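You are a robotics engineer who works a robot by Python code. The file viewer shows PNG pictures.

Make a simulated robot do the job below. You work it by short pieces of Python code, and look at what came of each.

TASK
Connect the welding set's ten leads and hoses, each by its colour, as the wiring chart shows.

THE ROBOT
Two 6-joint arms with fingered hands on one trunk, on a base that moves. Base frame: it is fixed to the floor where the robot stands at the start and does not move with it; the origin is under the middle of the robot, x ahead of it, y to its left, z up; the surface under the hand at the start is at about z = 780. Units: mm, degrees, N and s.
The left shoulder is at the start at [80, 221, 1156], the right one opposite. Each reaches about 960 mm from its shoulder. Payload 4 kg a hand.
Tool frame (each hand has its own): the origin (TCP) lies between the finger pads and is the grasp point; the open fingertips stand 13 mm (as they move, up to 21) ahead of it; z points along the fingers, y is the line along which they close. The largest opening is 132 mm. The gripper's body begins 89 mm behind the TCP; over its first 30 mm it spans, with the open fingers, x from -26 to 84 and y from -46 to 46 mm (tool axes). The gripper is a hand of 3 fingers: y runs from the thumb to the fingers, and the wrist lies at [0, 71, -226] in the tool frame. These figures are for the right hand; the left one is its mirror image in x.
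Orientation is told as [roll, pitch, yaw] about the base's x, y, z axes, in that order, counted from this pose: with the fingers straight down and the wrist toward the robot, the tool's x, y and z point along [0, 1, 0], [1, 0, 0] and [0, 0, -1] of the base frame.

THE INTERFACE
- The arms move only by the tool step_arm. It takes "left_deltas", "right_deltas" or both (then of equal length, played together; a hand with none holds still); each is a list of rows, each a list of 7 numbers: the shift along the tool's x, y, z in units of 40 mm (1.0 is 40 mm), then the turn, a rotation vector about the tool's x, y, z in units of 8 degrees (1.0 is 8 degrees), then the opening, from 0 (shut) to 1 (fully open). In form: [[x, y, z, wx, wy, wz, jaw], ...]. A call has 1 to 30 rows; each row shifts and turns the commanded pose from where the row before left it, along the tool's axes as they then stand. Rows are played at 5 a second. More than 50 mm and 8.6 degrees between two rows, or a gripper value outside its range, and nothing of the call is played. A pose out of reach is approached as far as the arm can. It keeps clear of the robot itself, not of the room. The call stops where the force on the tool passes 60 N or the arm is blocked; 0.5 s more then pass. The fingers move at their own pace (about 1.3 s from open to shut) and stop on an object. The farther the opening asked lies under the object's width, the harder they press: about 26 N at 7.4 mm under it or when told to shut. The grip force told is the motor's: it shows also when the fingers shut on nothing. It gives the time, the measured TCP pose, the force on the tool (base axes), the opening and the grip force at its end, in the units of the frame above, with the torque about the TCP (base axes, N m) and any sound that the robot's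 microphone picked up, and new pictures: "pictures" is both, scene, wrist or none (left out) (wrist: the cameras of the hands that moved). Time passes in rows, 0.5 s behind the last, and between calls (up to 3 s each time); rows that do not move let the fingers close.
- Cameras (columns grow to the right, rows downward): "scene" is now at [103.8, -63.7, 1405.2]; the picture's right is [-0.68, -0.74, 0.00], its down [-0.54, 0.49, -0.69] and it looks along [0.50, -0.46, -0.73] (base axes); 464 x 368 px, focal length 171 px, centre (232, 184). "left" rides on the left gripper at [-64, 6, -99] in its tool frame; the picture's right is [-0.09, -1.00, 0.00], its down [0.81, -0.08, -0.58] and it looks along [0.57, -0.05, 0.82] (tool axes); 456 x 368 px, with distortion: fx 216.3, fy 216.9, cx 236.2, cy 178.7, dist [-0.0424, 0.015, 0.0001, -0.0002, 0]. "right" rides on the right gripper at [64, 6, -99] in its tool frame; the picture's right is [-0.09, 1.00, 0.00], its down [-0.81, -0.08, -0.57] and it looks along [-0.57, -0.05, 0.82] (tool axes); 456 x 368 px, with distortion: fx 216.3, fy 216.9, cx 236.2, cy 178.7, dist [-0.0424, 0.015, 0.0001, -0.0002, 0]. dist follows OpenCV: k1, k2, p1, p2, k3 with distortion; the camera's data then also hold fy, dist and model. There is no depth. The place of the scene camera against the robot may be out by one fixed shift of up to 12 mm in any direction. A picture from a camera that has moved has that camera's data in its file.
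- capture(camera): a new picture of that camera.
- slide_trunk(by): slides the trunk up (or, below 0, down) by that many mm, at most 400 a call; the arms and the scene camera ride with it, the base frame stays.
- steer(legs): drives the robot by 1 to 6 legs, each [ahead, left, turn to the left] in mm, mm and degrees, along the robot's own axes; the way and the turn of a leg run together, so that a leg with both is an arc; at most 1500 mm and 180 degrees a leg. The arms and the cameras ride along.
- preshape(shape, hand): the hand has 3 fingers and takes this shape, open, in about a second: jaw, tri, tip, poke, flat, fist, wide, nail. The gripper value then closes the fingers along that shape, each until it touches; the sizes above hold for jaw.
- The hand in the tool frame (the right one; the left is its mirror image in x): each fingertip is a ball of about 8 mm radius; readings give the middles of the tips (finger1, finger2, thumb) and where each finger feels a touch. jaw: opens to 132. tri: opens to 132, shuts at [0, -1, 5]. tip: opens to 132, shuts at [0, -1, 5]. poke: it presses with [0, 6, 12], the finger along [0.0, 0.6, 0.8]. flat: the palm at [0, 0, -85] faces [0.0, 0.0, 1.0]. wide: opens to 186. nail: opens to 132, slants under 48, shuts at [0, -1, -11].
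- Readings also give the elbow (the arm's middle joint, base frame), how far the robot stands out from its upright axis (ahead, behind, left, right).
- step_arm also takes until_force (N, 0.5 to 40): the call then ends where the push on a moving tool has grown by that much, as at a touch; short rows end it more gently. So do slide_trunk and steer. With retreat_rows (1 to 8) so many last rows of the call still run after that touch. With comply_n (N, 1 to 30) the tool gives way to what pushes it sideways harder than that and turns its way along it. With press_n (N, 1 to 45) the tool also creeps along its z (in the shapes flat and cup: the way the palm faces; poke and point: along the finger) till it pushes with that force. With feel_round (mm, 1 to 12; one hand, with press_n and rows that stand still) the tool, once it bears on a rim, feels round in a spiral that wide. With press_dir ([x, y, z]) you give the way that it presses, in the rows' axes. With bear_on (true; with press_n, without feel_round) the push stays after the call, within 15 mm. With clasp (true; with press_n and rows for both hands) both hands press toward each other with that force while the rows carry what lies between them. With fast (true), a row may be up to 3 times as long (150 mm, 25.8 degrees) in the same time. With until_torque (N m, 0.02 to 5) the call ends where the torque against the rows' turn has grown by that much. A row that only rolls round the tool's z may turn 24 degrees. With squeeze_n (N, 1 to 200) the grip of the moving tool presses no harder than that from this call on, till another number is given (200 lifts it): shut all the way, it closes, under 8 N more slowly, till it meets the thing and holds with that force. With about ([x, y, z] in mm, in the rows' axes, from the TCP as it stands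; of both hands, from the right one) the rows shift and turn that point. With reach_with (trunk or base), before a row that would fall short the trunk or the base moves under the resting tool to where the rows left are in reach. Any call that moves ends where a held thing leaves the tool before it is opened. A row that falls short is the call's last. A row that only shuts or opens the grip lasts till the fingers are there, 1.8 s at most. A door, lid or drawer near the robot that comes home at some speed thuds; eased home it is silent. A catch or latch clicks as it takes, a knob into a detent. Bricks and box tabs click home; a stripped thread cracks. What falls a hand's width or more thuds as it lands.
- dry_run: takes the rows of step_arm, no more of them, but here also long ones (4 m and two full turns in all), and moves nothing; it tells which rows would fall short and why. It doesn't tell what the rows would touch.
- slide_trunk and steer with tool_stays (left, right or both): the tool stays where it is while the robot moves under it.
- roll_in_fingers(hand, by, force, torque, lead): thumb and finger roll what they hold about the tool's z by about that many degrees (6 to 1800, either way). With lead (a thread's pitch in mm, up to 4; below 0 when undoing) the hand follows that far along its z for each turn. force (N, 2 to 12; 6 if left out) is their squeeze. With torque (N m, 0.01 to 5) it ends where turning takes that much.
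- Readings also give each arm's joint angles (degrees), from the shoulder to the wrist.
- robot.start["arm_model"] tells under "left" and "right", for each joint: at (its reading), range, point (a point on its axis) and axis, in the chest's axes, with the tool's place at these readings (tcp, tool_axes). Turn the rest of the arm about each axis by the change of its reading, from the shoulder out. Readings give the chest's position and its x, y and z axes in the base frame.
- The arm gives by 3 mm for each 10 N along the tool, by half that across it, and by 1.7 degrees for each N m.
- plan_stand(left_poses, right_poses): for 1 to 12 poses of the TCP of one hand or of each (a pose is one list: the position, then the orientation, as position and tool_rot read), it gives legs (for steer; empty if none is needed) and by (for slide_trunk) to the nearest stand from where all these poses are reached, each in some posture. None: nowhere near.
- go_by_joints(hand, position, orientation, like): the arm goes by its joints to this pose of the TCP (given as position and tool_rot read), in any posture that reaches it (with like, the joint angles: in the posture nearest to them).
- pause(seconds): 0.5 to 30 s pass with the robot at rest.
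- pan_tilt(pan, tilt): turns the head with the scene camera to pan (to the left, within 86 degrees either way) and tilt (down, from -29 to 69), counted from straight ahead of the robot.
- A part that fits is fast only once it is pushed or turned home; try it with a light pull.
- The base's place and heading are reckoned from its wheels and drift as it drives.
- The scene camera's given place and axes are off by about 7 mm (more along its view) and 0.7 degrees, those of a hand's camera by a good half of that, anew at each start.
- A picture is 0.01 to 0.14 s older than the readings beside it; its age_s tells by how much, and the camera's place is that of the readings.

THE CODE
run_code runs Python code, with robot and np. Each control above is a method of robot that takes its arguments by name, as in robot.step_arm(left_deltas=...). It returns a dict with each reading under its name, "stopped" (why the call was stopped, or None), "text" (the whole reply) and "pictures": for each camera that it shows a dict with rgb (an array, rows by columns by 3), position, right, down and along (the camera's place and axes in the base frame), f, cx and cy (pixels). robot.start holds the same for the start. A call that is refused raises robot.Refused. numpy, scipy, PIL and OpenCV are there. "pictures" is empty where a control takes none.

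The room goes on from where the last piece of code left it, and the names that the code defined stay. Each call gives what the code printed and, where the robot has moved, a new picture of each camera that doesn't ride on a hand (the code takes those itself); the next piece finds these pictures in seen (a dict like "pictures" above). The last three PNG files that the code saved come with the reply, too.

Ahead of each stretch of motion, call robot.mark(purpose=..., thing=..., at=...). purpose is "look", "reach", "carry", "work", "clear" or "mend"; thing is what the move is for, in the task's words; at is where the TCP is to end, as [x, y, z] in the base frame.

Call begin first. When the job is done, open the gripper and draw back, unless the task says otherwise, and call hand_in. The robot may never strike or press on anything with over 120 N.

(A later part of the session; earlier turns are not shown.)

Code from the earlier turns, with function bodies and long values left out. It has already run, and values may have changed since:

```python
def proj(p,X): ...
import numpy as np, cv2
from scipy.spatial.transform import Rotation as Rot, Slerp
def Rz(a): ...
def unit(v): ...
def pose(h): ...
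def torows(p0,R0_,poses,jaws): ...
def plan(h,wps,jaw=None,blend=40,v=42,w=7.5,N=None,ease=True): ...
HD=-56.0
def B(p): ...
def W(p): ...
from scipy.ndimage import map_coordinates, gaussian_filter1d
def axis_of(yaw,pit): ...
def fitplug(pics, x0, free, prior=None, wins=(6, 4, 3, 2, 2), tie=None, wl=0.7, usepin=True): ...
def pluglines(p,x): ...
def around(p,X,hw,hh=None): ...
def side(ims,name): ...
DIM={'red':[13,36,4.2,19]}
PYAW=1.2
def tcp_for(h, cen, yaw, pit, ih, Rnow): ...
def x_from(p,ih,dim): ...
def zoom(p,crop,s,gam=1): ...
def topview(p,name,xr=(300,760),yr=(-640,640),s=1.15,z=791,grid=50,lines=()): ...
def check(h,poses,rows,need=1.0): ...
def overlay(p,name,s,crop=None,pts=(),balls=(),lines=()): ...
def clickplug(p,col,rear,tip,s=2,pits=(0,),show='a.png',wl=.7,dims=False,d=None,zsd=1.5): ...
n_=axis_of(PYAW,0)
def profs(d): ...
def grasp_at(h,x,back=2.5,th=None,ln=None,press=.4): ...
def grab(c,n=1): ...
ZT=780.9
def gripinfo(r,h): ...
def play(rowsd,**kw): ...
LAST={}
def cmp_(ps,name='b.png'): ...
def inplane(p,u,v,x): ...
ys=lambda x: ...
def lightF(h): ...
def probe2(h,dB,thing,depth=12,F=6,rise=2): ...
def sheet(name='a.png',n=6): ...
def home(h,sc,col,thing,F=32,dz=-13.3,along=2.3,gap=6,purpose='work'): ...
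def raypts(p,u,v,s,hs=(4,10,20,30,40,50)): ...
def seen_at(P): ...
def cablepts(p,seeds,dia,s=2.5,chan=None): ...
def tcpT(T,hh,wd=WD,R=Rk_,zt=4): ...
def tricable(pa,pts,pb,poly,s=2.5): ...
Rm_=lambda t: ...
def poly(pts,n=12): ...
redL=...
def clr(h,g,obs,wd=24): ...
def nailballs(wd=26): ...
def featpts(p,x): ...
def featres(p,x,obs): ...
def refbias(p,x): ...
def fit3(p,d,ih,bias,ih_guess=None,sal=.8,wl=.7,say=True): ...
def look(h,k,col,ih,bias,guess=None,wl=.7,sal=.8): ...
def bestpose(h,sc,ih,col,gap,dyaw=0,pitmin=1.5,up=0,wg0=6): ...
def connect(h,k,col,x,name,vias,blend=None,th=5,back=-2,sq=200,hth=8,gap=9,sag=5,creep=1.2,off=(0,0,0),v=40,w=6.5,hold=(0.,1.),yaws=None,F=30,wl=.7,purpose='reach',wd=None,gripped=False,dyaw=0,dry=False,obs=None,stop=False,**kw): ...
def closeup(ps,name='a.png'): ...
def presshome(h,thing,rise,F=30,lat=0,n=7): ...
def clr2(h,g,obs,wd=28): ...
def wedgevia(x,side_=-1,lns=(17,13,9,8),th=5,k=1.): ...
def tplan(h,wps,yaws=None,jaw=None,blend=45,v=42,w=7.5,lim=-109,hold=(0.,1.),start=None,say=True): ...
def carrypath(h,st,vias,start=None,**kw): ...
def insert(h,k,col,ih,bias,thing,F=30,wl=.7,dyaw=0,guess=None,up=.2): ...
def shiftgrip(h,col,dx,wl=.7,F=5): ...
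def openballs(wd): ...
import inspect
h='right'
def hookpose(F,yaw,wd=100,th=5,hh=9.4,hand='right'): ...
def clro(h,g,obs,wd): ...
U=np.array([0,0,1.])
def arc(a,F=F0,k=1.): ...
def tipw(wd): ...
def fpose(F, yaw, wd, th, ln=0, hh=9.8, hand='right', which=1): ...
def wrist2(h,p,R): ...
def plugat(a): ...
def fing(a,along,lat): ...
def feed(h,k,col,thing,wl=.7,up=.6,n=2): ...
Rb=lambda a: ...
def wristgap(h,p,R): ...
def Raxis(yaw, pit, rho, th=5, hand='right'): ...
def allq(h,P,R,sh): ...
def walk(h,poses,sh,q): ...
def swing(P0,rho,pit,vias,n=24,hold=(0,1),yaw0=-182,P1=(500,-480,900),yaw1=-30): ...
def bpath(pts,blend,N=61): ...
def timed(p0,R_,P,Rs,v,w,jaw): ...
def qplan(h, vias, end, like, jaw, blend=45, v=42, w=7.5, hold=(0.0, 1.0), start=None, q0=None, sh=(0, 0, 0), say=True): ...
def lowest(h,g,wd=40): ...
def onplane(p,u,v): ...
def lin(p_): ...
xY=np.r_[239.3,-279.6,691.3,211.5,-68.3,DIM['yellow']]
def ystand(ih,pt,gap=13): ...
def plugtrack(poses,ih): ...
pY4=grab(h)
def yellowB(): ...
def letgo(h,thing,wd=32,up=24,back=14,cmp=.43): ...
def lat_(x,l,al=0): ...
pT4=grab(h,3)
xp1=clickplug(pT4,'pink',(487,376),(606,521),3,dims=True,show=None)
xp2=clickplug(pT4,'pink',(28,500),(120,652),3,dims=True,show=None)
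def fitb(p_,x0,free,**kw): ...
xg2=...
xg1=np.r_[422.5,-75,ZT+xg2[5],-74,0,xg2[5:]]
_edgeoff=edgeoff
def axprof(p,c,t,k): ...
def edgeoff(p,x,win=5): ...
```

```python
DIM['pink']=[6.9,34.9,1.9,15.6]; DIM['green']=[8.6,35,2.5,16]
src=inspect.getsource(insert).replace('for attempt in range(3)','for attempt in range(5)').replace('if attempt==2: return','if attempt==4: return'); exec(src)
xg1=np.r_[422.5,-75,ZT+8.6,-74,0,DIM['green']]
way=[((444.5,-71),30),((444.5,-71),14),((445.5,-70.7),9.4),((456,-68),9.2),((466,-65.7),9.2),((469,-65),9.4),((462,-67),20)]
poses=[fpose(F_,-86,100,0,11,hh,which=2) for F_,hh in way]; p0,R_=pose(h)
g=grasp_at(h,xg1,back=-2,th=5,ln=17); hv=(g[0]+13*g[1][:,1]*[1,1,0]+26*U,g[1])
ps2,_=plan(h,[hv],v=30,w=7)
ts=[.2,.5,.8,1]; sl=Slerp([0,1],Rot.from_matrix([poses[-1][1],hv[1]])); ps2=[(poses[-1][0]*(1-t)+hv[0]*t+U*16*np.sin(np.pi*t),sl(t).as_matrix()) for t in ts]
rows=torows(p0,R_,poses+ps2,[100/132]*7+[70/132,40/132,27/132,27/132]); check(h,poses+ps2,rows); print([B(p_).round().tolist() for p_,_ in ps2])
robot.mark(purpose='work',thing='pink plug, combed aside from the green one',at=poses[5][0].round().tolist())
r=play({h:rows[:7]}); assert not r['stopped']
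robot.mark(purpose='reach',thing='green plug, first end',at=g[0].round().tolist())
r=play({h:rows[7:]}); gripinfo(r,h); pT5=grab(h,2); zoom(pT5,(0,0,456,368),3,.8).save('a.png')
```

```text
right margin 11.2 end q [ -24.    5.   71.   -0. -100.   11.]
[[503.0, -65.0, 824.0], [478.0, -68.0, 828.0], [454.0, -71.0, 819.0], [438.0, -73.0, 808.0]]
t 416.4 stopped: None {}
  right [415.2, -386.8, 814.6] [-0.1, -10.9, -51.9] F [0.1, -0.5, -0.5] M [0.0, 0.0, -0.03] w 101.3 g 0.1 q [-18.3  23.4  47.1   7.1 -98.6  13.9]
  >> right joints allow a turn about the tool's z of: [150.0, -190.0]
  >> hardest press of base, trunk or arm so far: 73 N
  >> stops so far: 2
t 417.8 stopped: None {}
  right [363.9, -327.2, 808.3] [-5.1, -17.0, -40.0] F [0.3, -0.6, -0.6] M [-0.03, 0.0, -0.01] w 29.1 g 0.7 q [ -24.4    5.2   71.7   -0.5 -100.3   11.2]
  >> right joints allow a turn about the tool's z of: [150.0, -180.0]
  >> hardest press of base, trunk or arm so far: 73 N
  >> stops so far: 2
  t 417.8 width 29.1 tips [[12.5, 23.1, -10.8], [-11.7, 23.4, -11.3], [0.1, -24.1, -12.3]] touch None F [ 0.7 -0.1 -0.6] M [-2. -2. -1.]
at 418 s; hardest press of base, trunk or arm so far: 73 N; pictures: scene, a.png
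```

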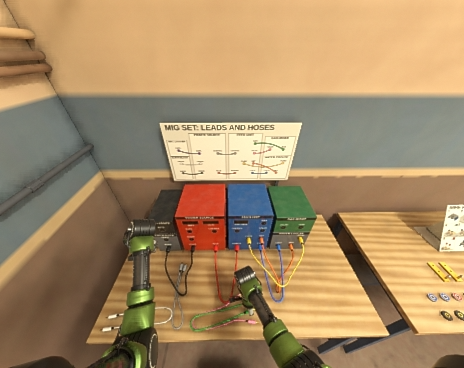

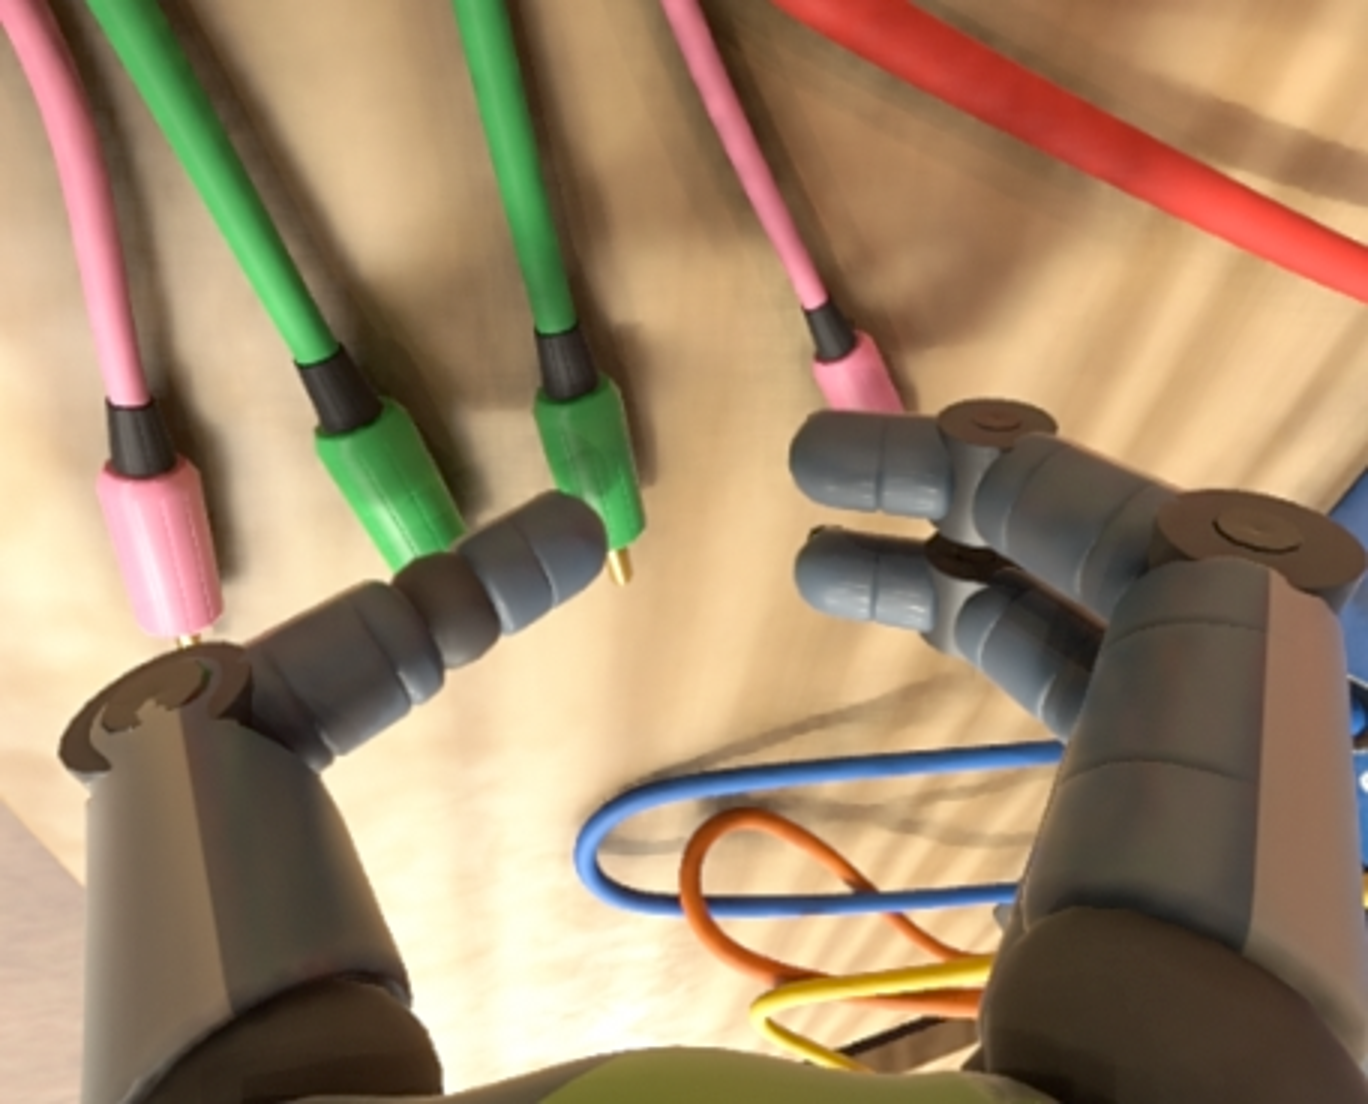

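```python
topview(pT5,'b.png',xr=(320,520),yr=(-150,20),s=5,z=ZT+8,grid=20)
xg1=clickplug(pT5,'green',(570,388),(622,584),3,dims=False,show=None)
q_=dict(pT5); q_['tips']=[]
for wl in (.7,.3):
    x,e=fitplug([pT5],xg1,[0,1,3,5,6],wins=(3,2,2),wl=wl); print(x,e)
side([overlay(pT5,None,10,(160,100,240,205),lines=pluglines(pT5,x))],'a.png')
```

```text
green [422.8 -76.3 786.2 -74.8   0.    8.6  35.    2.5  16. ] err 0.17 click length 50.9
[422.8 -76.1 786.2 -74.8   0.    8.6  35.6   2.5  16. ] 0.15389891527845923
[422.7 -76.4 786.2 -75.2   0.    8.4  35.9   2.5  16. ] 0.13321327376240547
at 418 s; hardest press of base, trunk or arm so far: 73 N; pictures: b.png, a.png
```

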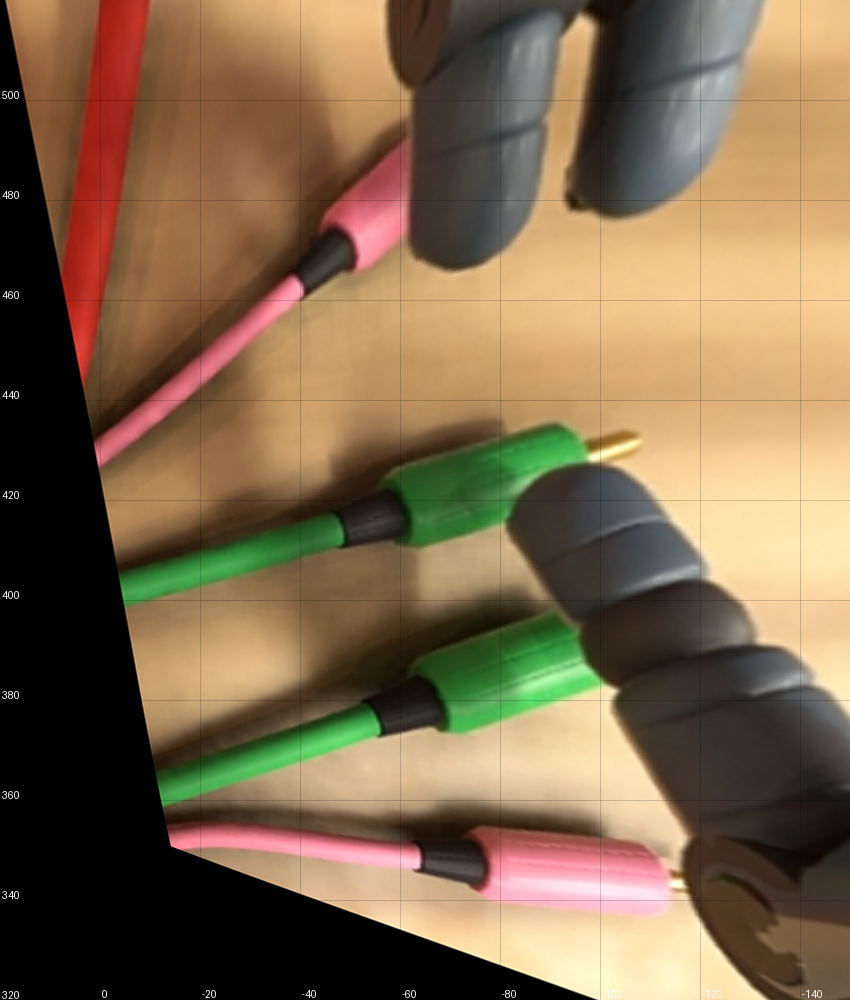

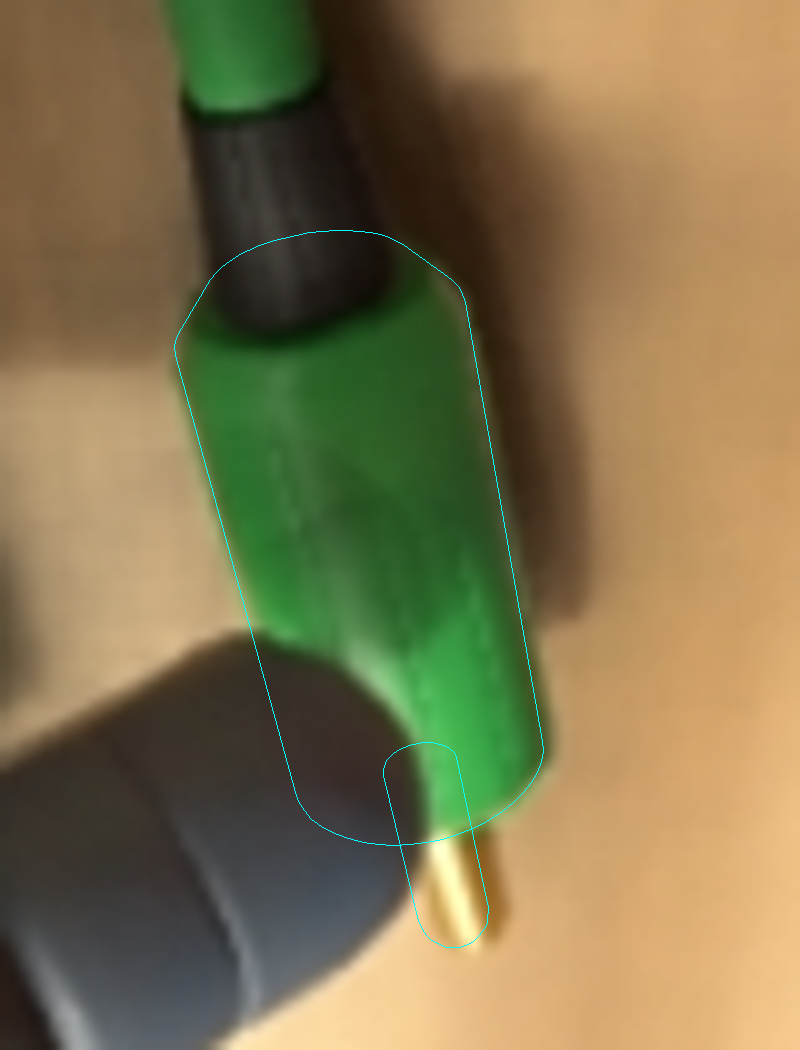

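```python
DIM['green']=[8.3,35,2.7,16]
xg1,e=fitplug([pT5],np.r_[422.8,-75,ZT+8.3,-74.8,0,DIM['green']],[0,1,3],wins=(4,3,2,2),wl=.5); print(xg1,e)
yelL=poly([(715,-96,905,10),(683,-97,905,10),(665,-100,903,5),(620,-130,893,4),(560,-185,872,4),(500,-235,850,4),(482,-255,842,4)]); yelR=poly([(727,-405,904,10),(695,-406,904,10),(675,-405,903,5),(635,-385,895,4),(560,-325,872,4),(500,-280,850,4)])
vg=[[426,-84,885],[432,-220,925],[455,-480,935],[610,-465,995]]
ps=connect(h,'gGAS','green',xg1,'gas mixer GAS',vg,dry=True,obs=[yelL,yelR],blend=[45,60,90,70],hold=(.3,.95),v=44,w=7.5)
```

```text
[422.1 -74.5 789.2 -75.3   0.    8.3  35.    2.7  16. ] 0.24884284547832336
  max tilt 24 [[ 424  425  426  428  430  432  435  439  441  444  447  454  471  503  540  579  618  651  676  688]
 [ -78  -81  -95 -131 -172 -214 -257 -295 -326 -357 -389 -423 -455 -471 -472 -465 -449 -422 -396 -384]
 [ 799  840  877  899  911  920  926  928  929  930  932  934  941  953  968  982  991  993  991  991]
 [  -4   -3   -3   -5   -7  -10  -14  -16  -16  -14  -11   -9   -8   -7   -7   -7   -8   -8   -8   -8]
 [  -9  -16  -23  -26  -27  -27  -24  -19  -14   -9   -5   -3   -2   -2   -1   -1   -1    0    0    0]
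 [  15   14   14   14   15   17   23   28   33   38   43   50   57   64   71   79   85   90   92   92]
 [ 202  228  232  235  236  236  233  229  225  222  221  213  200  179  148  115   82   53   29   16]
 [  12    4    4    4    4    4    4    4    4    4    4   12   12    4    4    4    4    4    4    4]
 [   2   40   74   94  106  115  122  126  130  133  136  140  147  159  173  187  196  197  196  195]]
  rows 20 pitch 8.0 wrist gap 99 at home (np.float64(1.3500729774462599), np.float64(1214.1469095462846)) margins [12, 9, 7, 7, 7, 7, 8, 7, 7, 6, 7, 9, 14, 19, 23, 26, 29, 32, 35, 36, 37] 30
  clearances [[128.3, 192.1, 234.7], [128.6, 187.9, 240.7], [124.5, 179.7, 246.9], [110.6, 154.4, 250.4], [99.1, 128.1, 252.0], [94.4, 108.8, 252.0], [94.2, 98.0, 249.0], [95.2, 94.0, 243.9], [101.2, 92.2, 238.5], [113.2, 96.3, 234.1], [131.7, 106.6, 231.2], [156.4, 120.8, 226.7], [183.8, 130.3, 213.4], [204.9, 126.7, 187.2], [219.2, 114.8, 155.8], [233.4, 105.1, 122.2], [243.6, 97.2, 88.8], [237.6, 88.7, 58.1], [227.8, 83.4, 33.0], [223.7, 81.0, 20.7]]
at 418 s; hardest press of base, trunk or arm so far: 73 N; pictures: none, as the robot has not moved
```

```python
src=inspect.getsource(bestpose).replace('th>5.5','th>9'); exec(src); bestpose.__defaults__=(0,1.5,0,11)
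al=-3; way=[(-12,36,60,14),(-18.5,30,110,10),(-18.8,16,110,9),(-19.5,9.5,110,9),(-30,9.3,110,9),(-40,9.3,110,9),(-36,22,110,9),(-28,33,70,8)]
poses=[fpose(lat_(xg1,l,al),xg1[3],wd,2,ln,hh,which=2) for l,hh,wd,ln in way]; g=grasp_at(h,xg1,back=-2,th=5,ln=8); poses+=[(g[0]+[0,0,30]+8*g[1][:,1]*[1,1,0],g[1]),(g[0]+[0,0,21],g[1])]
jw=[w_[2]/132 for w_ in way]+[27/132]*2; p0,R_=pose(h); rows=torows(p0,R_,poses,jw); check(h,poses,rows); print(np.array([B(p_) for p_,_ in poses]).round().T); print([clro(h,q_,[redL],110) for q_ in poses[1:7]], redL[::12].round().tolist())
```

```text
right margin 5.5 end q [ -24.   10.   63.    1. -106.   12.]
[[446. 463. 463. 463. 452. 443. 447. 435. 432. 424.]
 [-65. -60. -60. -61. -63. -66. -65. -68. -74. -76.]
 [824. 826. 811. 804. 804. 804. 817. 824. 809. 800.]]
[[27, 21.7, 174], [21, 7.7, 173], [19, 1.2, 174], [28, 1.0, 184], [37, 1.0, 194], [38, 13.7, 190]] [[547.0, -10.0, 809.0, 5.0], [602.0, -17.0, 814.0, 5.0], [638.0, -20.0, 823.0, 5.0], [666.0, -22.0, 828.0, 6.0], [681.0, -22.0, 829.0, 9.0], [689.0, -22.0, 830.0, 13.0]]
at 418 s; hardest press of base, trunk or arm so far: 73 N; pictures: scene
```

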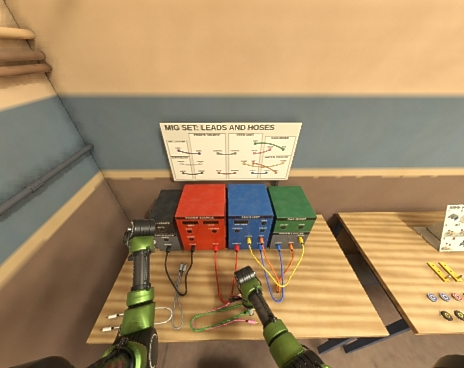

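```python
robot.mark(purpose='work',thing='second green plug, combed aside',at=poses[5][0].round().tolist())
r=play({h:rows[:6]}); assert not r['stopped']
robot.mark(purpose='reach',thing='green plug, first end',at=g[0].round().tolist())
r=play({h:rows[6:]}); gripinfo(r,h); pT6=grab(h,2)
xg1,e=fitplug([pT6],xg1,[0,1,3],wins=(8,6,4,3,2,2),wl=.5); print(xg1,e); print(fitplug([pT6],xg1,[0,1,3,5,6],wins=(3,2,2),wl=.5))
side([overlay(pT6,None,2,lines=pluglines(pT6,xg1)),overlay(pT6,None,7,around(pT6,W(xg1[:3]),45,52),lines=pluglines(pT6,xg1))],'a.png'); topview(pT6,'b.png',xr=(320,520),yr=(-150,20),s=4,z=ZT+8,grid=20)
```

```text
t 419.5 stopped: None {}
  right [370.3, -324.9, 803.6] [-1.9, -8.9, -41.3] F [0.4, -0.6, 2.2] M [0.1, 0.06, -0.05] w 108.6 g 0.1 q [ -22.6   11.7   61.9    3.  -104.6    9. ]
  >> right_touch: [-, -, [4.3, -70.5, 10.2]]
  >> right joints allow a turn about the tool's z of: [160.0, -180.0]
  >> hardest press of base, trunk or arm so far: 73 N
  >> stops so far: 2
t 420.9 stopped: None {}
  right [352.7, -314.1, 798.6] [-5.1, -8.2, -41.2] F [0.1, 0.5, -0.4] M [0.0, 0.0, 0.04] w 34.2 g 0.3 q [ -24.1    9.4   64.     1.4 -105.4   11.9]
  >> right joints allow a turn about the tool's z of: [150.0, -180.0]
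  >> hardest press of base, trunk or arm so far: 73 N
  >> stops so far: 2
  t 420.9 width 34.2 tips [[12.0, 25.9, -9.9], [-11.5, 25.2, -10.0], [0.2, -26.6, -12.5]] touch None F [-0.4  0.4 -0.4] M [0. 0. 4.]
[423.9 -73.7 789.2 -72.9   0.    8.3  35.    2.7  16. ] 0.20130485686042698
(array([423.9, -73.6, 789.2, -72.8,   0. ,   8.3,  35.1,   2.7,  16. ]), 0.21353211467093863)
at 421 s; hardest press of base, trunk or arm so far: 73 N; pictures: scene, a.png, b.png
```

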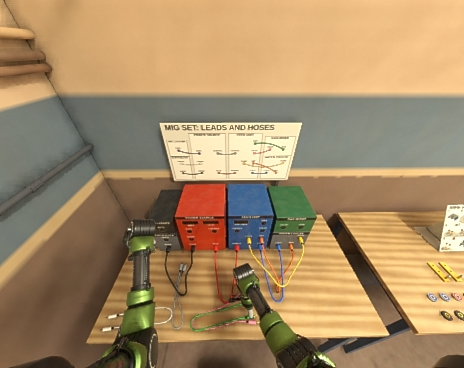

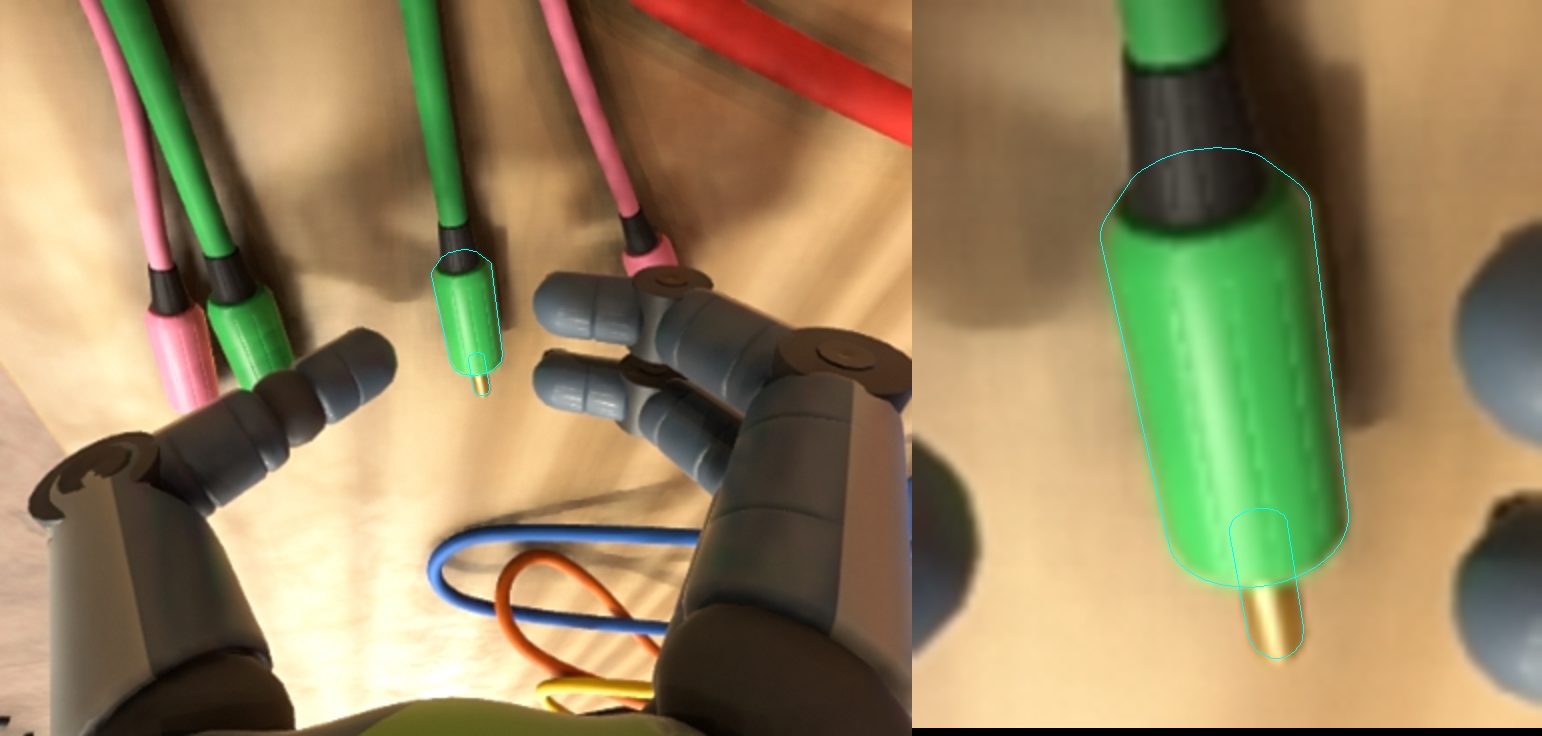

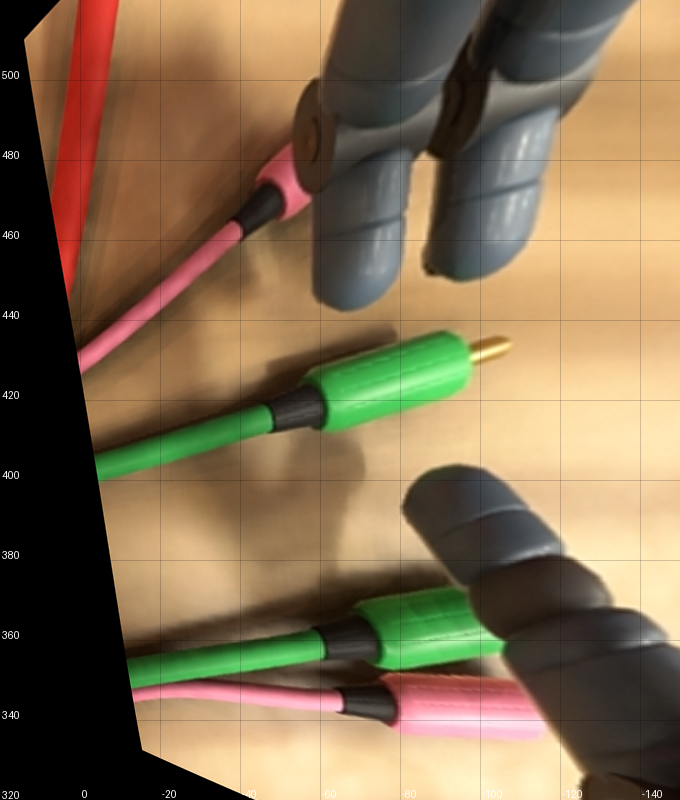

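```python
try: res=connect(h,'gGAS','green',xg1,'gas mixer GAS',vg,th=4.5,wd=25,hth=9.5,gap=12,blend=[45,60,90,70],hold=(.3,.95),v=44,w=7.5,wl=.5); print(res)
finally: sheet(n=7); pS5=grab('scene',2); zoom(pS5,(200,170,380,350),6).save('b.png')
```

```text
right margin 10.5 end q [ -24.   12.   56.    0. -102.    9.]
t 422.0 stopped: None {}
  right [354.1, -316.7, 781.4] [-4.7, -6.7, -38.8] F [0.5, 0.9, -0.1] M [0.0, -0.03, 0.01] w 24.3 g 0.1 q [ -24.    11.9   57.5    0.4 -102.8    9.1]
  >> right joints allow a turn about the tool's z of: [160.0, -180.0]
  >> hardest press of base, trunk or arm so far: 73 N
  >> stops so far: 2
t 424.4 stopped: None {}
  right [354.3, -315.8, 779.7] [-4.7, -6.7, -38.8] F [0.5, 0.4, 4.0] M [-0.02, 0.02, 0.01] w 13.1 g 26.4 q [ -24.    12.3   56.3    0.4 -101.9    9.1]
  >> left_mean force: [-0.05, -0.13, -0.19]
  >> right_mean force: [-0.37, 0.0, 2.98]
  >> right_touch: [[10.8, 8.7, -10.4], [-11.5, 7.1, -12.0], [0.6, -7.6, -12.4]]
  >> right joints allow a turn about the tool's z of: [160.0, -180.0]
  >> hardest press of base, trunk or arm so far: 73 N
  >> stops so far: 2
  t 424.4 width 13.1 tips [[11.4, 13.7, -11.6], [-11.9, 12.8, -11.1], [-0.1, -13.5, -13.5]] touch [[10.8, 8.7, -10.4], [-11.5, 7.1, -12.0], [0.6, -7.6, -12.4]] F [-0.1  0.6  4. ] M [-3. -1.  1.]
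  bench [425.2 -74.2 779.7] aim [425.9 -75.2 781.6]
  gripped [423.3 -74.3 789.1 -74.2   0. ] err 0.19 [  0.   -1.5 -10.3] [-99.7  -2.4   7.8]
  max tilt 22 t 429.6 stopped: None {}
  right [240.3, -702.8, 988.7] [-9.5, -0.2, 37.4] F [-0.2, 0.1, -0.6] M [-0.05, -0.04, -0.02] w 11.9 g 26.0 q [ 10.2  31.2  62.6 -37.5 -77.2 -96.6]
  >> right_touch: [[9.8, 6.8, -7.2], [-10.6, 6.2, -8.2], [0.4, -7.6, -11.9]]
  >> right joints allow a turn about the tool's z of: [80.0, -60.0]
  >> hardest press of base, trunk or arm so far: 73 N
  >> stops so far: 2
  t 429.6 width 11.9 tips [[12.7, 13.0, -12.1], [-12.1, 11.7, -11.5], [-0.1, -13.5, -13.5]] touch [[9.8, 6.8, -7.2], [-10.6, 6.2, -8.2], [0.4, -7.6, -11.9]] F [-0.2 -0.1 -0.6] M [ 1. -6. -2.]
  held [ 681.5 -388.3  999.7    2.3   -5.4] err 0.51 tip [ 714.8 -387.   996.5] in hand [ -0.4  -2.5 -11.3] dpitch -10.5 res [ 0.1  0.  -0.6 -1.1 -1.3]
  socket [ 727.4 -385.9 1004.2] ring err 0.09 n 85 to go [12.6  1.1  7.6]
  shift [11.   1.1  3.9] pitch 1.5 tilt 16.5 wrist gap 32 rows 4
t 431.1 stopped: None {}
  right [246.9, -711.2, 992.0] [-16.3, 0.3, 37.4] F [0.5, 0.8, 0.2] M [0.02, 0.0, 0.03] w 11.9 g 26.3 q [ 10.3  28.5  66.2 -37.4 -72.7 -93. ]
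  >> right_touch: [[9.8, 7.2, -7.0], [-10.3, 7.0, -8.5], [0.7, -8.0, -12.3]]
  >> right joints allow a turn about the tool's z of: [280.0, -60.0]
  >> hardest press of base, trunk or arm so far: 73 N
  >> stops so far: 2
  t 431.1 width 11.9 tips [[12.7, 13.0, -12.1], [-12.1, 11.7, -11.5], [-0.1, -13.5, -13.5]] touch [[9.8, 7.2, -7.0], [-10.3, 7.0, -8.5], [0.7, -8.0, -12.3]] F [-0.4  0.9  0.2] M [1. 2. 3.]
  held [ 691.5 -387.1 1001.4    2.3    1.4] err 0.40 tip [ 724.9 -385.8 1002.2] in hand [ -0.4  -2.6 -11.4] dpitch -10.4 res [ 0.1  0.  -0.5 -1.2 -1.3]
  socket [ 727.1 -385.9 1003.9] ring err 0.09 n 66 to go [ 2.1 -0.1  1.6]
t 432.6 stopped: stopped in row 4 (right hand): the force on the tool changed by as much as was asked; the commanded pose now lies on the row's line, as far along as the tool got {}
  right [251.2, -713.4, 990.9] [-16.0, 0.2, 37.3] F [-2.8, 1.8, -0.9] M [-0.05, -0.04, -0.02] w 11.2 g 26.2 q [ 10.1  29.1  65.3 -37.5 -72.8 -92.8]
  >> right_touch: [[10.9, 5.9, -6.7], [-9.9, 6.3, -7.7], [0.1, -8.1, -10.8]]
  >> right joints allow a turn about the tool's z of: [280.0, -60.0]
  >> hardest press of base, trunk or arm so far: 73 N
  >> stops so far: 2
  >> stopped in row 4 (right hand): the force on the tool changed by as much as was asked; the commanded pose now lies on the row's line, as far along as the tool got
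  went [3.1 2.4 0.5] F [-3.1 -1.3 -0.9] M [ 0.5 -6.4 -2. ]
  t 432.6 width 11.2 tips [[12.7, 13.0, -12.1], [-12.1, 11.7, -11.5], [-0.2, -13.9, -13.5]] touch [[10.9, 5.9, -6.7], [-9.9, 6.3, -7.7], [0.1, -8.1, -10.8]] F [-3.1 -1.3 -0.9] M [ 1. -6. -2.]
  held [ 694.7 -385.5 1001.3   -0.2    1.8] err 0.62 tip [ 728.2 -385.6 1002.4] in hand [ -0.3  -2.6 -10.6] dpitch -9.8 res [ 0.1  0.  -0.4 -0.8 -1.2]
  socket [ 727.5 -385.2 1004.1] ring err 0.08 n 64 to go [-0.7  0.5  1.7]
t 434.2 stopped: stopped in row 4 (right hand): the force on the tool changed by as much as was asked; the commanded pose now lies on the row's line, as far along as the tool got {}
  right [251.2, -712.4, 992.8] [-16.4, 0.3, 37.3] F [-3.1, 2.9, 0.0] M [-0.08, -0.05, 0.01] w 11.1 g 26.1 q [ 10.1  28.8  66.2 -37.4 -72.8 -92.7]
  >> right_touch: [[10.8, 7.2, -7.4], [-10.1, 6.1, -7.8], [0.4, -7.7, -11.5]]
  >> right joints allow a turn about the tool's z of: [280.0, -60.0]
  >> hardest press of base, trunk or arm so far: 73 N
  >> stops so far: 2
  >> stopped in row 4 (right hand): the force on the tool changed by as much as was asked; the commanded pose now lies on the row's line, as far along as the tool got
  went [-0.9  1.3  1.8] F [-4.1 -0.9  0. ] M [-0.3 -9.4  1. ]
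  t 434.2 width 11.1 tips [[12.3, 12.7, -11.5], [-12.1, 11.7, -11.5], [-0.2, -13.9, -13.5]] touch [[10.8, 7.2, -7.4], [-10.1, 6.1, -7.8], [0.4, -7.7, -11.5]] F [-4.1 -0.9  0. ] M [-0. -9.  1.]
  held [ 694.5 -384.7 1003.8    1.5    2.8] err 0.45 tip [ 728.  -383.8 1005.5] in hand [ -0.3  -2.7 -10.7] dpitch -9.3 res [ 0.1  0.  -0.4 -0.9 -1.2]
  socket [ 727.4 -385.1 1004.3] ring err 0.08 n 63 to go [-0.6 -1.3 -1.2]
t 436.0 stopped: stopped in row 4 (right hand): the force on the tool changed by as much as was asked; the commanded pose now lies on the row's line, as far along as the tool got {}
  right [251.6, -712.8, 993.0] [-16.4, 0.3, 37.3] F [-1.4, 2.4, -0.9] M [-0.07, -0.04, 0.06] w 11.2 g 25.9 q [ 10.2  28.8  66.2 -37.4 -72.7 -92.8]
  >> right_touch: [[7.8, 7.1, -4.8], [-8.9, 6.9, -6.7], [0.4, -8.5, -11.3]]
  >> right joints allow a turn about the tool's z of: [280.0, -60.0]
  >> hardest press of base, trunk or arm so far: 73 N
  >> stops so far: 2
  >> stopped in row 4 (right hand): the force on the tool changed by as much as was asked; the commanded pose now lies on the row's line, as far along as the tool got
  went [-0.2  0.6 -0.5] F [-2.8  0.2 -0.9] M [-0.6 -8.   6. ]
  t 436.0 width 11.2 tips [[12.3, 12.7, -11.5], [-12.1, 11.7, -11.5], [0.2, -13.3, -13.2]] touch [[7.8, 7.1, -4.8], [-8.9, 6.9, -6.7], [0.4, -8.5, -11.3]] F [-2.8  0.2 -0.9] M [-1. -8.  6.]
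  held [ 695.  -385.3 1004.     3.2    4.4] err 0.50 tip [ 728.4 -383.5 1006.6] in hand [ -0.3  -3.2 -10.4] dpitch -7.6 res [ 0.1  0.  -0.4 -0.8 -1. ]
  socket [ 727.5 -384.4 1004.5] ring err 0.09 n 62 to go [-0.9 -0.9 -2.1]
t 437.8 stopped: stopped in row 4 (right hand): the force on the tool changed by as much as was asked; the commanded pose now lies on the row's line, as far along as the tool got {}
  right [249.7, -715.6, 990.2] [-16.3, 0.3, 37.2] F [-3.0, 3.5, -0.3] M [-0.04, -0.07, 0.01] w 11.2 g 25.9 q [ 10.2  29.2  65.1 -37.5 -72.5 -92.6]
  >> right_touch: [[7.8, 6.3, -4.5], [-8.7, 6.4, -6.4], [-0.7, -8.2, -9.9]]
  >> right joints allow a turn about the tool's z of: [280.0, -60.0]
  >> hardest press of base, trunk or arm so far: 73 N
  >> stops so far: 2
  >> stopped in row 4 (right hand): the force on the tool changed by as much as was asked; the commanded pose now lies on the row's line, as far along as the tool got
  went [ 0.7 -2.4 -3.8] F [-4.6 -0.5 -0.3] M [ 3.6 -7.2  1. ]
  t 437.8 width 11.2 tips [[12.3, 12.7, -11.5], [-11.8, 11.7, -12.3], [0.2, -13.3, -13.2]] touch [[7.8, 6.3, -4.5], [-8.7, 6.4, -6.4], [-0.7, -8.2, -9.9]] F [-4.6 -0.5 -0.3] M [ 4. -7.  1.]
  held [ 695.3 -388.3 1000.3    3.     6. ] err 0.56 tip [ 728.6 -386.6 1003.8] in hand [-0.2 -3.8 -9.7] dpitch -5.6 res [ 0.   0.  -0.3 -0.5 -0.7]
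  socket [ 727.1 -385.7 1004.5] ring err 0.08 n 62 to go [-1.5  0.8  0.7]
missed
at 438 s; hardest press of base, trunk or arm so far: 73 N; pictures: scene, b.png
```

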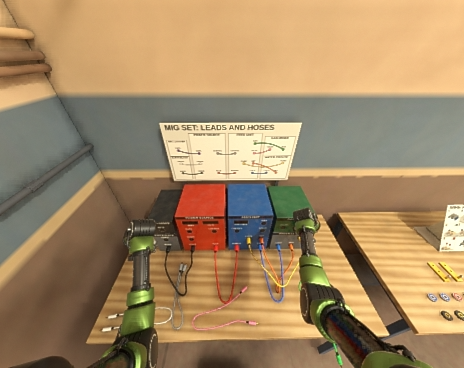

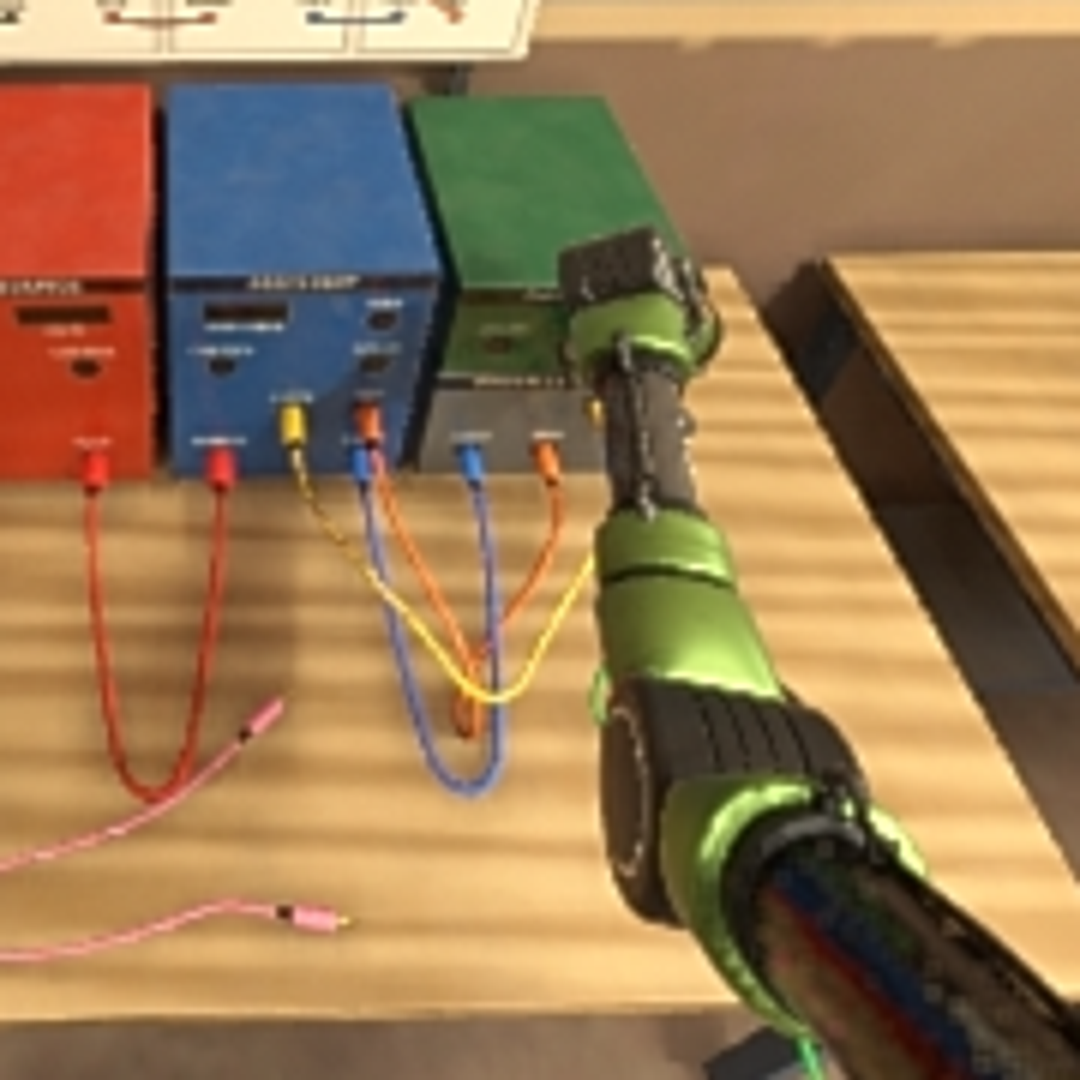

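```python
pN=grab(h); P_ALL=list(LAST['pics']); sheet(n=5); closeup([p_ for p_,_ in P_ALL[2:]]+[pN],'b.png') if False else side([zoom(p_,(218,195,268,255),6.5,.5) for p_ in [q_ for q_,_ in P_ALL[2:]]+[pN]],'b.png')
side([overlay(P_ALL[0][0],None,4,(170,115,300,265),lines=P_ALL[0][1]),overlay(P_ALL[1][0],None,4,(170,115,300,265),lines=P_ALL[1][1]),zoom(pN,(170,115,300,265),4,.7)],'c.png')
```

```text
at 438 s; hardest press of base, trunk or arm so far: 73 N; pictures: a.png, b.png, c.png
```

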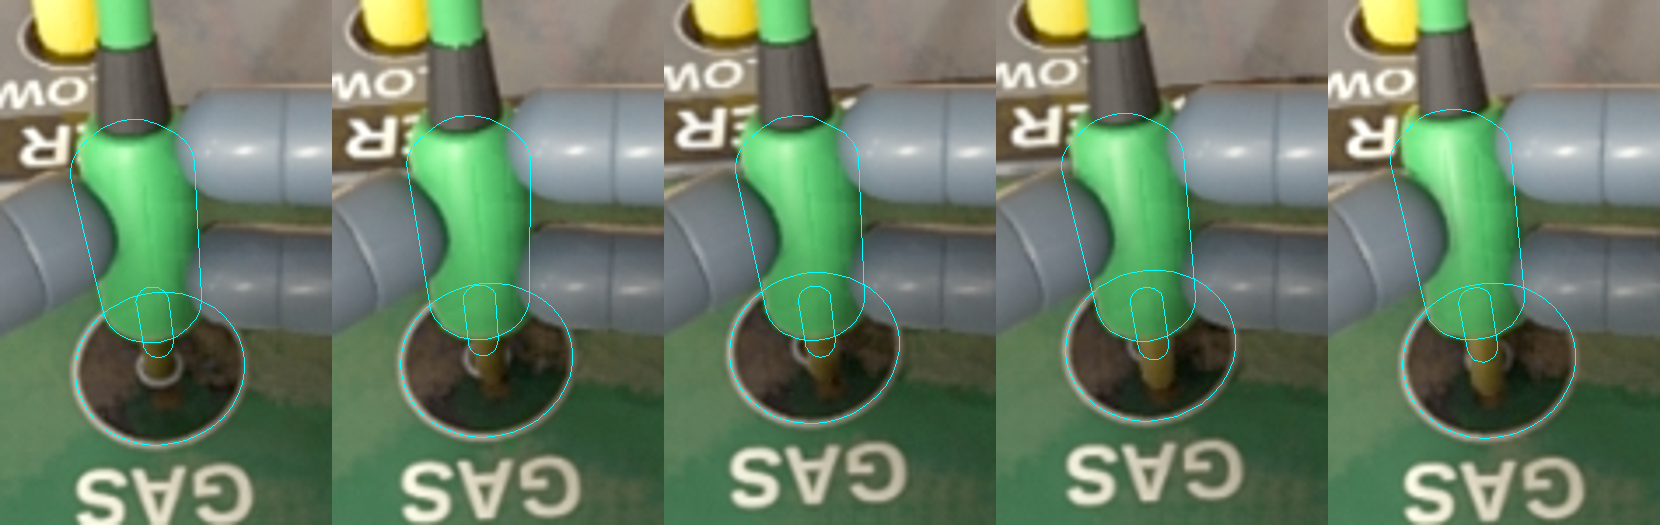

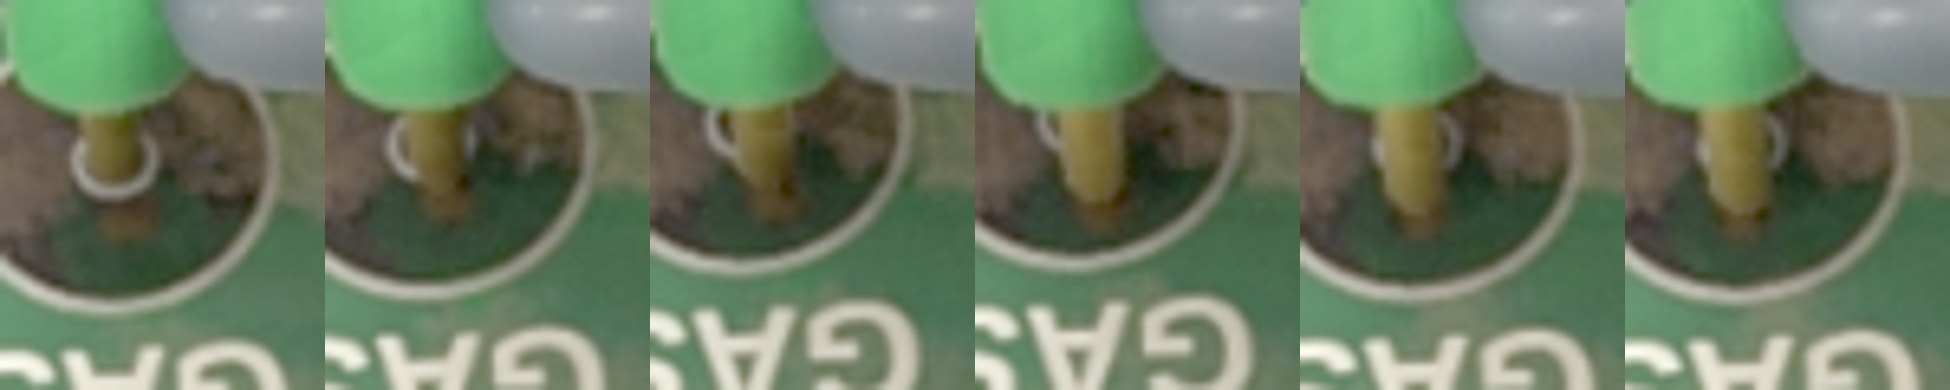

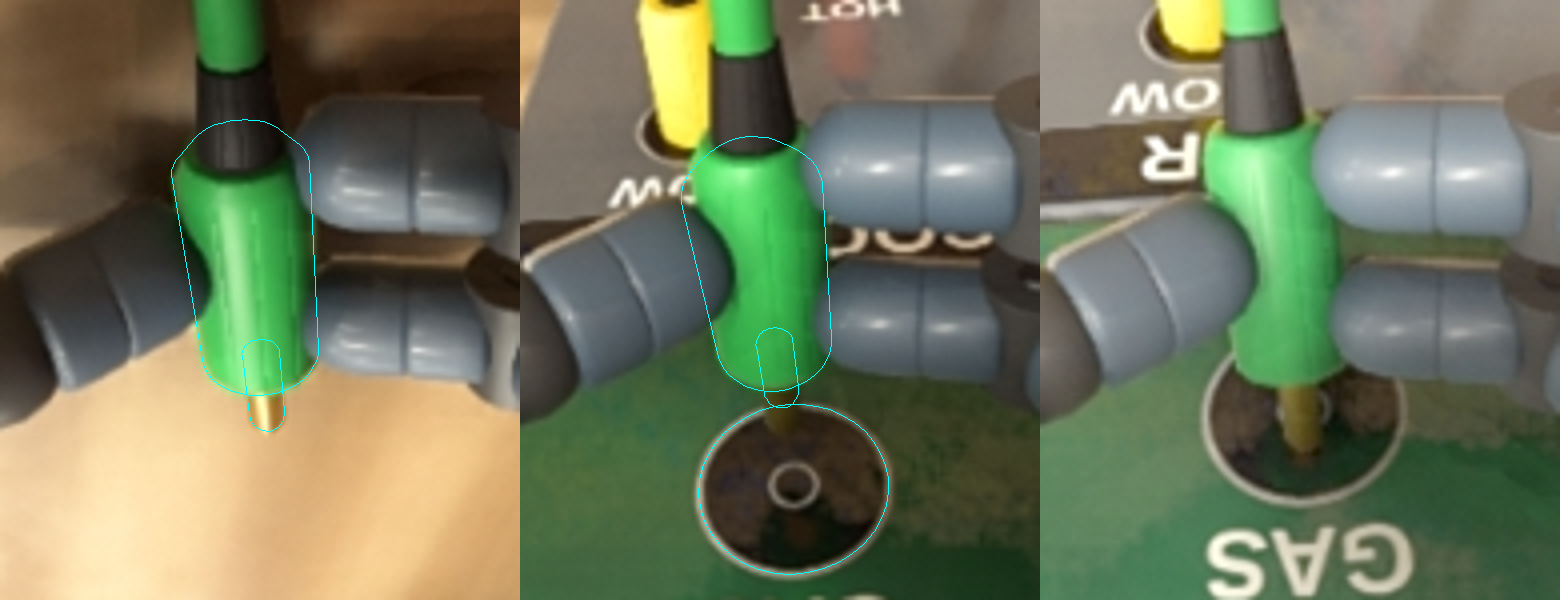

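```python
print('old bias',LAST['bias']); ref=P_ALL[0][0]; LAST['bias']=np.clip(featres(ref,LAST['xo'],_edgeoff(ref,LAST['xo'],3)),-1.5,1.5); print(LAST['bias'])
exec(inspect.getsource(fit3).replace('-1.8)/2.5','-1.8)/4').replace('x00[4])/8]','x00[4])/18]'))
ih=LAST['ih']; gs=(ih[0]+[0,0,5],unit(ih[1]+[0,0,-.33]))
def tippx(p_,x): 
    c=W(x[:3])+axis_of(x[3],x[4])*(x[6]/2+x[8]-x[7]); uv,z=proj(p_,c); t=unit(uv-proj(p_,W(x[:3]))[0]); return uv+t*x[7]*216.5/z
LAST['pics']=[]; p_,x,ih1,sc,dB,ok=look(h,'gGAS','green',ih,LAST['bias'],gs,.5); err=tippx(p_,x)-[235.7,228.1]; print('tip px off',err)
def rescue():
    global ih1
    nb=Rz(-HD)@n_; d=DIM['green']; thing='green plug into gas mixer GAS'; rel=np.degrees(np.arcsin(ih1[1][2])); pt=3.5-rel
    g=tcp_for(h,W(sc)-n_*2.6-axis_of(PYAW,pt)*(d[1]/2+d[3]),PYAW,pt,ih1,pose(h)[1]); p0,R_=pose(h); print('pitch',pt,B(g[0])-B(p0))
    sl=Slerp([0,1],Rot.from_matrix([R_,g[1]])); poses=[(p0+(g[0]-p0)*t-n_*b,sl(t).as_matrix()) for t,b in ((.15,4.5),(.6,3),(1,0))]
    robot.mark(purpose='mend',thing=thing,at=(g[0]+8*n_).round().tolist()); r=play({h:torows(p0,R_,poses,[0]*3)}); gripinfo(r,h)
    if r['stopped']: return 'stopped'
    return feed(h,'gGAS','green',thing,wl=.5,up=0,n=2)
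if np.abs(err).max()<2.6 and ok: print(rescue())
sheet(n=5); side([zoom(q_,(218,195,268,255),6.5,.5) for q_,_ in LAST['pics'][-5:]],'b.png')
```

```text
old bias [-10.4   0.7]
[1.5 0.6]
  held [ 695.3 -387.8  998.2    3.1   24.3] err 0.45 tip [ 725.7 -386.2 1012. ] in hand [ 0.1 -3.2 -7.2] dpitch 12.7 res [-0.   0.   0.1  0.3  0.7]
  socket [ 726.6 -385.8 1005.1] ring err 0.10 n 61 to go [ 0.8  0.3 -6.9]
tip px off [-0.5 -1.4]
pitch 11.728271884567516 [-5.6  0.6 -0.2]
t 439.5 stopped: None {}
  right [246.3, -709.5, 990.6] [-3.7, -0.3, 36.6] F [-0.2, 0.4, -1.9] M [-0.04, 0.0, 0.0] w 11.1 g 26.0 q [  9.5  37.9  52.1 -38.7 -79.7 -96.6]
  >> right_touch: [[7.4, 6.3, -4.6], [-7.6, 6.2, -6.0], [-1.9, -8.7, -9.1]]
  >> right joints allow a turn about the tool's z of: [40.0, -60.0]
  >> hardest press of base, trunk or arm so far: 73 N
  >> stops so far: 2
  t 439.5 width 11.1 tips [[12.3, 12.7, -11.5], [-11.8, 11.7, -12.3], [0.2, -13.3, -13.2]] touch [[7.4, 6.3, -4.6], [-7.6, 6.2, -6.0], [-1.9, -8.7, -9.1]] F [-0.4  0.1 -1.9] M [-2. -3.  0.]
  held [ 691.1 -388.1  997.4    2.1    9.9] err 0.27 tip [ 724.1 -386.9 1003.2] in hand [ 0.1 -3.3 -6.7] dpitch 10.8 res [-0.  -0.   0.2  0.4  0.6]
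  socket [ 726.7 -385.6 1004.3] ring err 0.07 n 82 to go [2.6 1.3 1.1]
t 441.0 stopped: stopped in row 4 (right hand): the force on the tool changed by as much as was asked; the commanded pose now lies on the row's line, as far along as the tool got {}
  right [251.4, -714.2, 993.3] [-3.7, -0.3, 36.6] F [-3.3, 3.2, 1.3] M [-0.04, -0.04, -0.05] w 10.5 g 25.8 q [  9.3  39.3  49.7 -38.9 -79.1 -95.8]
  >> right_touch: [[7.7, 5.8, -3.8], [-7.9, 5.8, -6.4], [-1.1, -9.3, -9.3]]
  >> right joints allow a turn about the tool's z of: [30.0, -60.0]
  >> hardest press of base, trunk or arm so far: 73 N
  >> stops so far: 2
  >> stopped in row 4 (right hand): the force on the tool changed by as much as was asked; the commanded pose now lies on the row's line, as far along as the tool got
  went [6.4 2.4 2.6] F [-4.5 -0.9  1.3] M [ 1.1 -5.6 -5. ]
  t 441.0 width 10.5 tips [[12.5, 10.7, -10.7], [-12.4, 11.1, -11.3], [0.2, -13.3, -13.2]] touch [[7.7, 5.8, -3.8], [-7.9, 5.8, -6.4], [-1.1, -9.3, -9.3]] F [-4.5 -0.9  1.3] M [ 1. -6. -5.]
  held [ 697.9 -386.3  999.4    1.9   11.9] err 0.33 tip [ 730.7 -385.2 1006.3] in hand [ 0.2 -3.4 -6.6] dpitch 12.7 res [-0.  -0.   0.2  0.5  0.7]
  socket [ 728.1 -385.1 1004.6] ring err 0.09 n 69 to go [-2.6  0.1 -1.7]
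in
at 441 s; hardest press of base, trunk or arm so far: 73 N; pictures: scene, a.png, b.png
```

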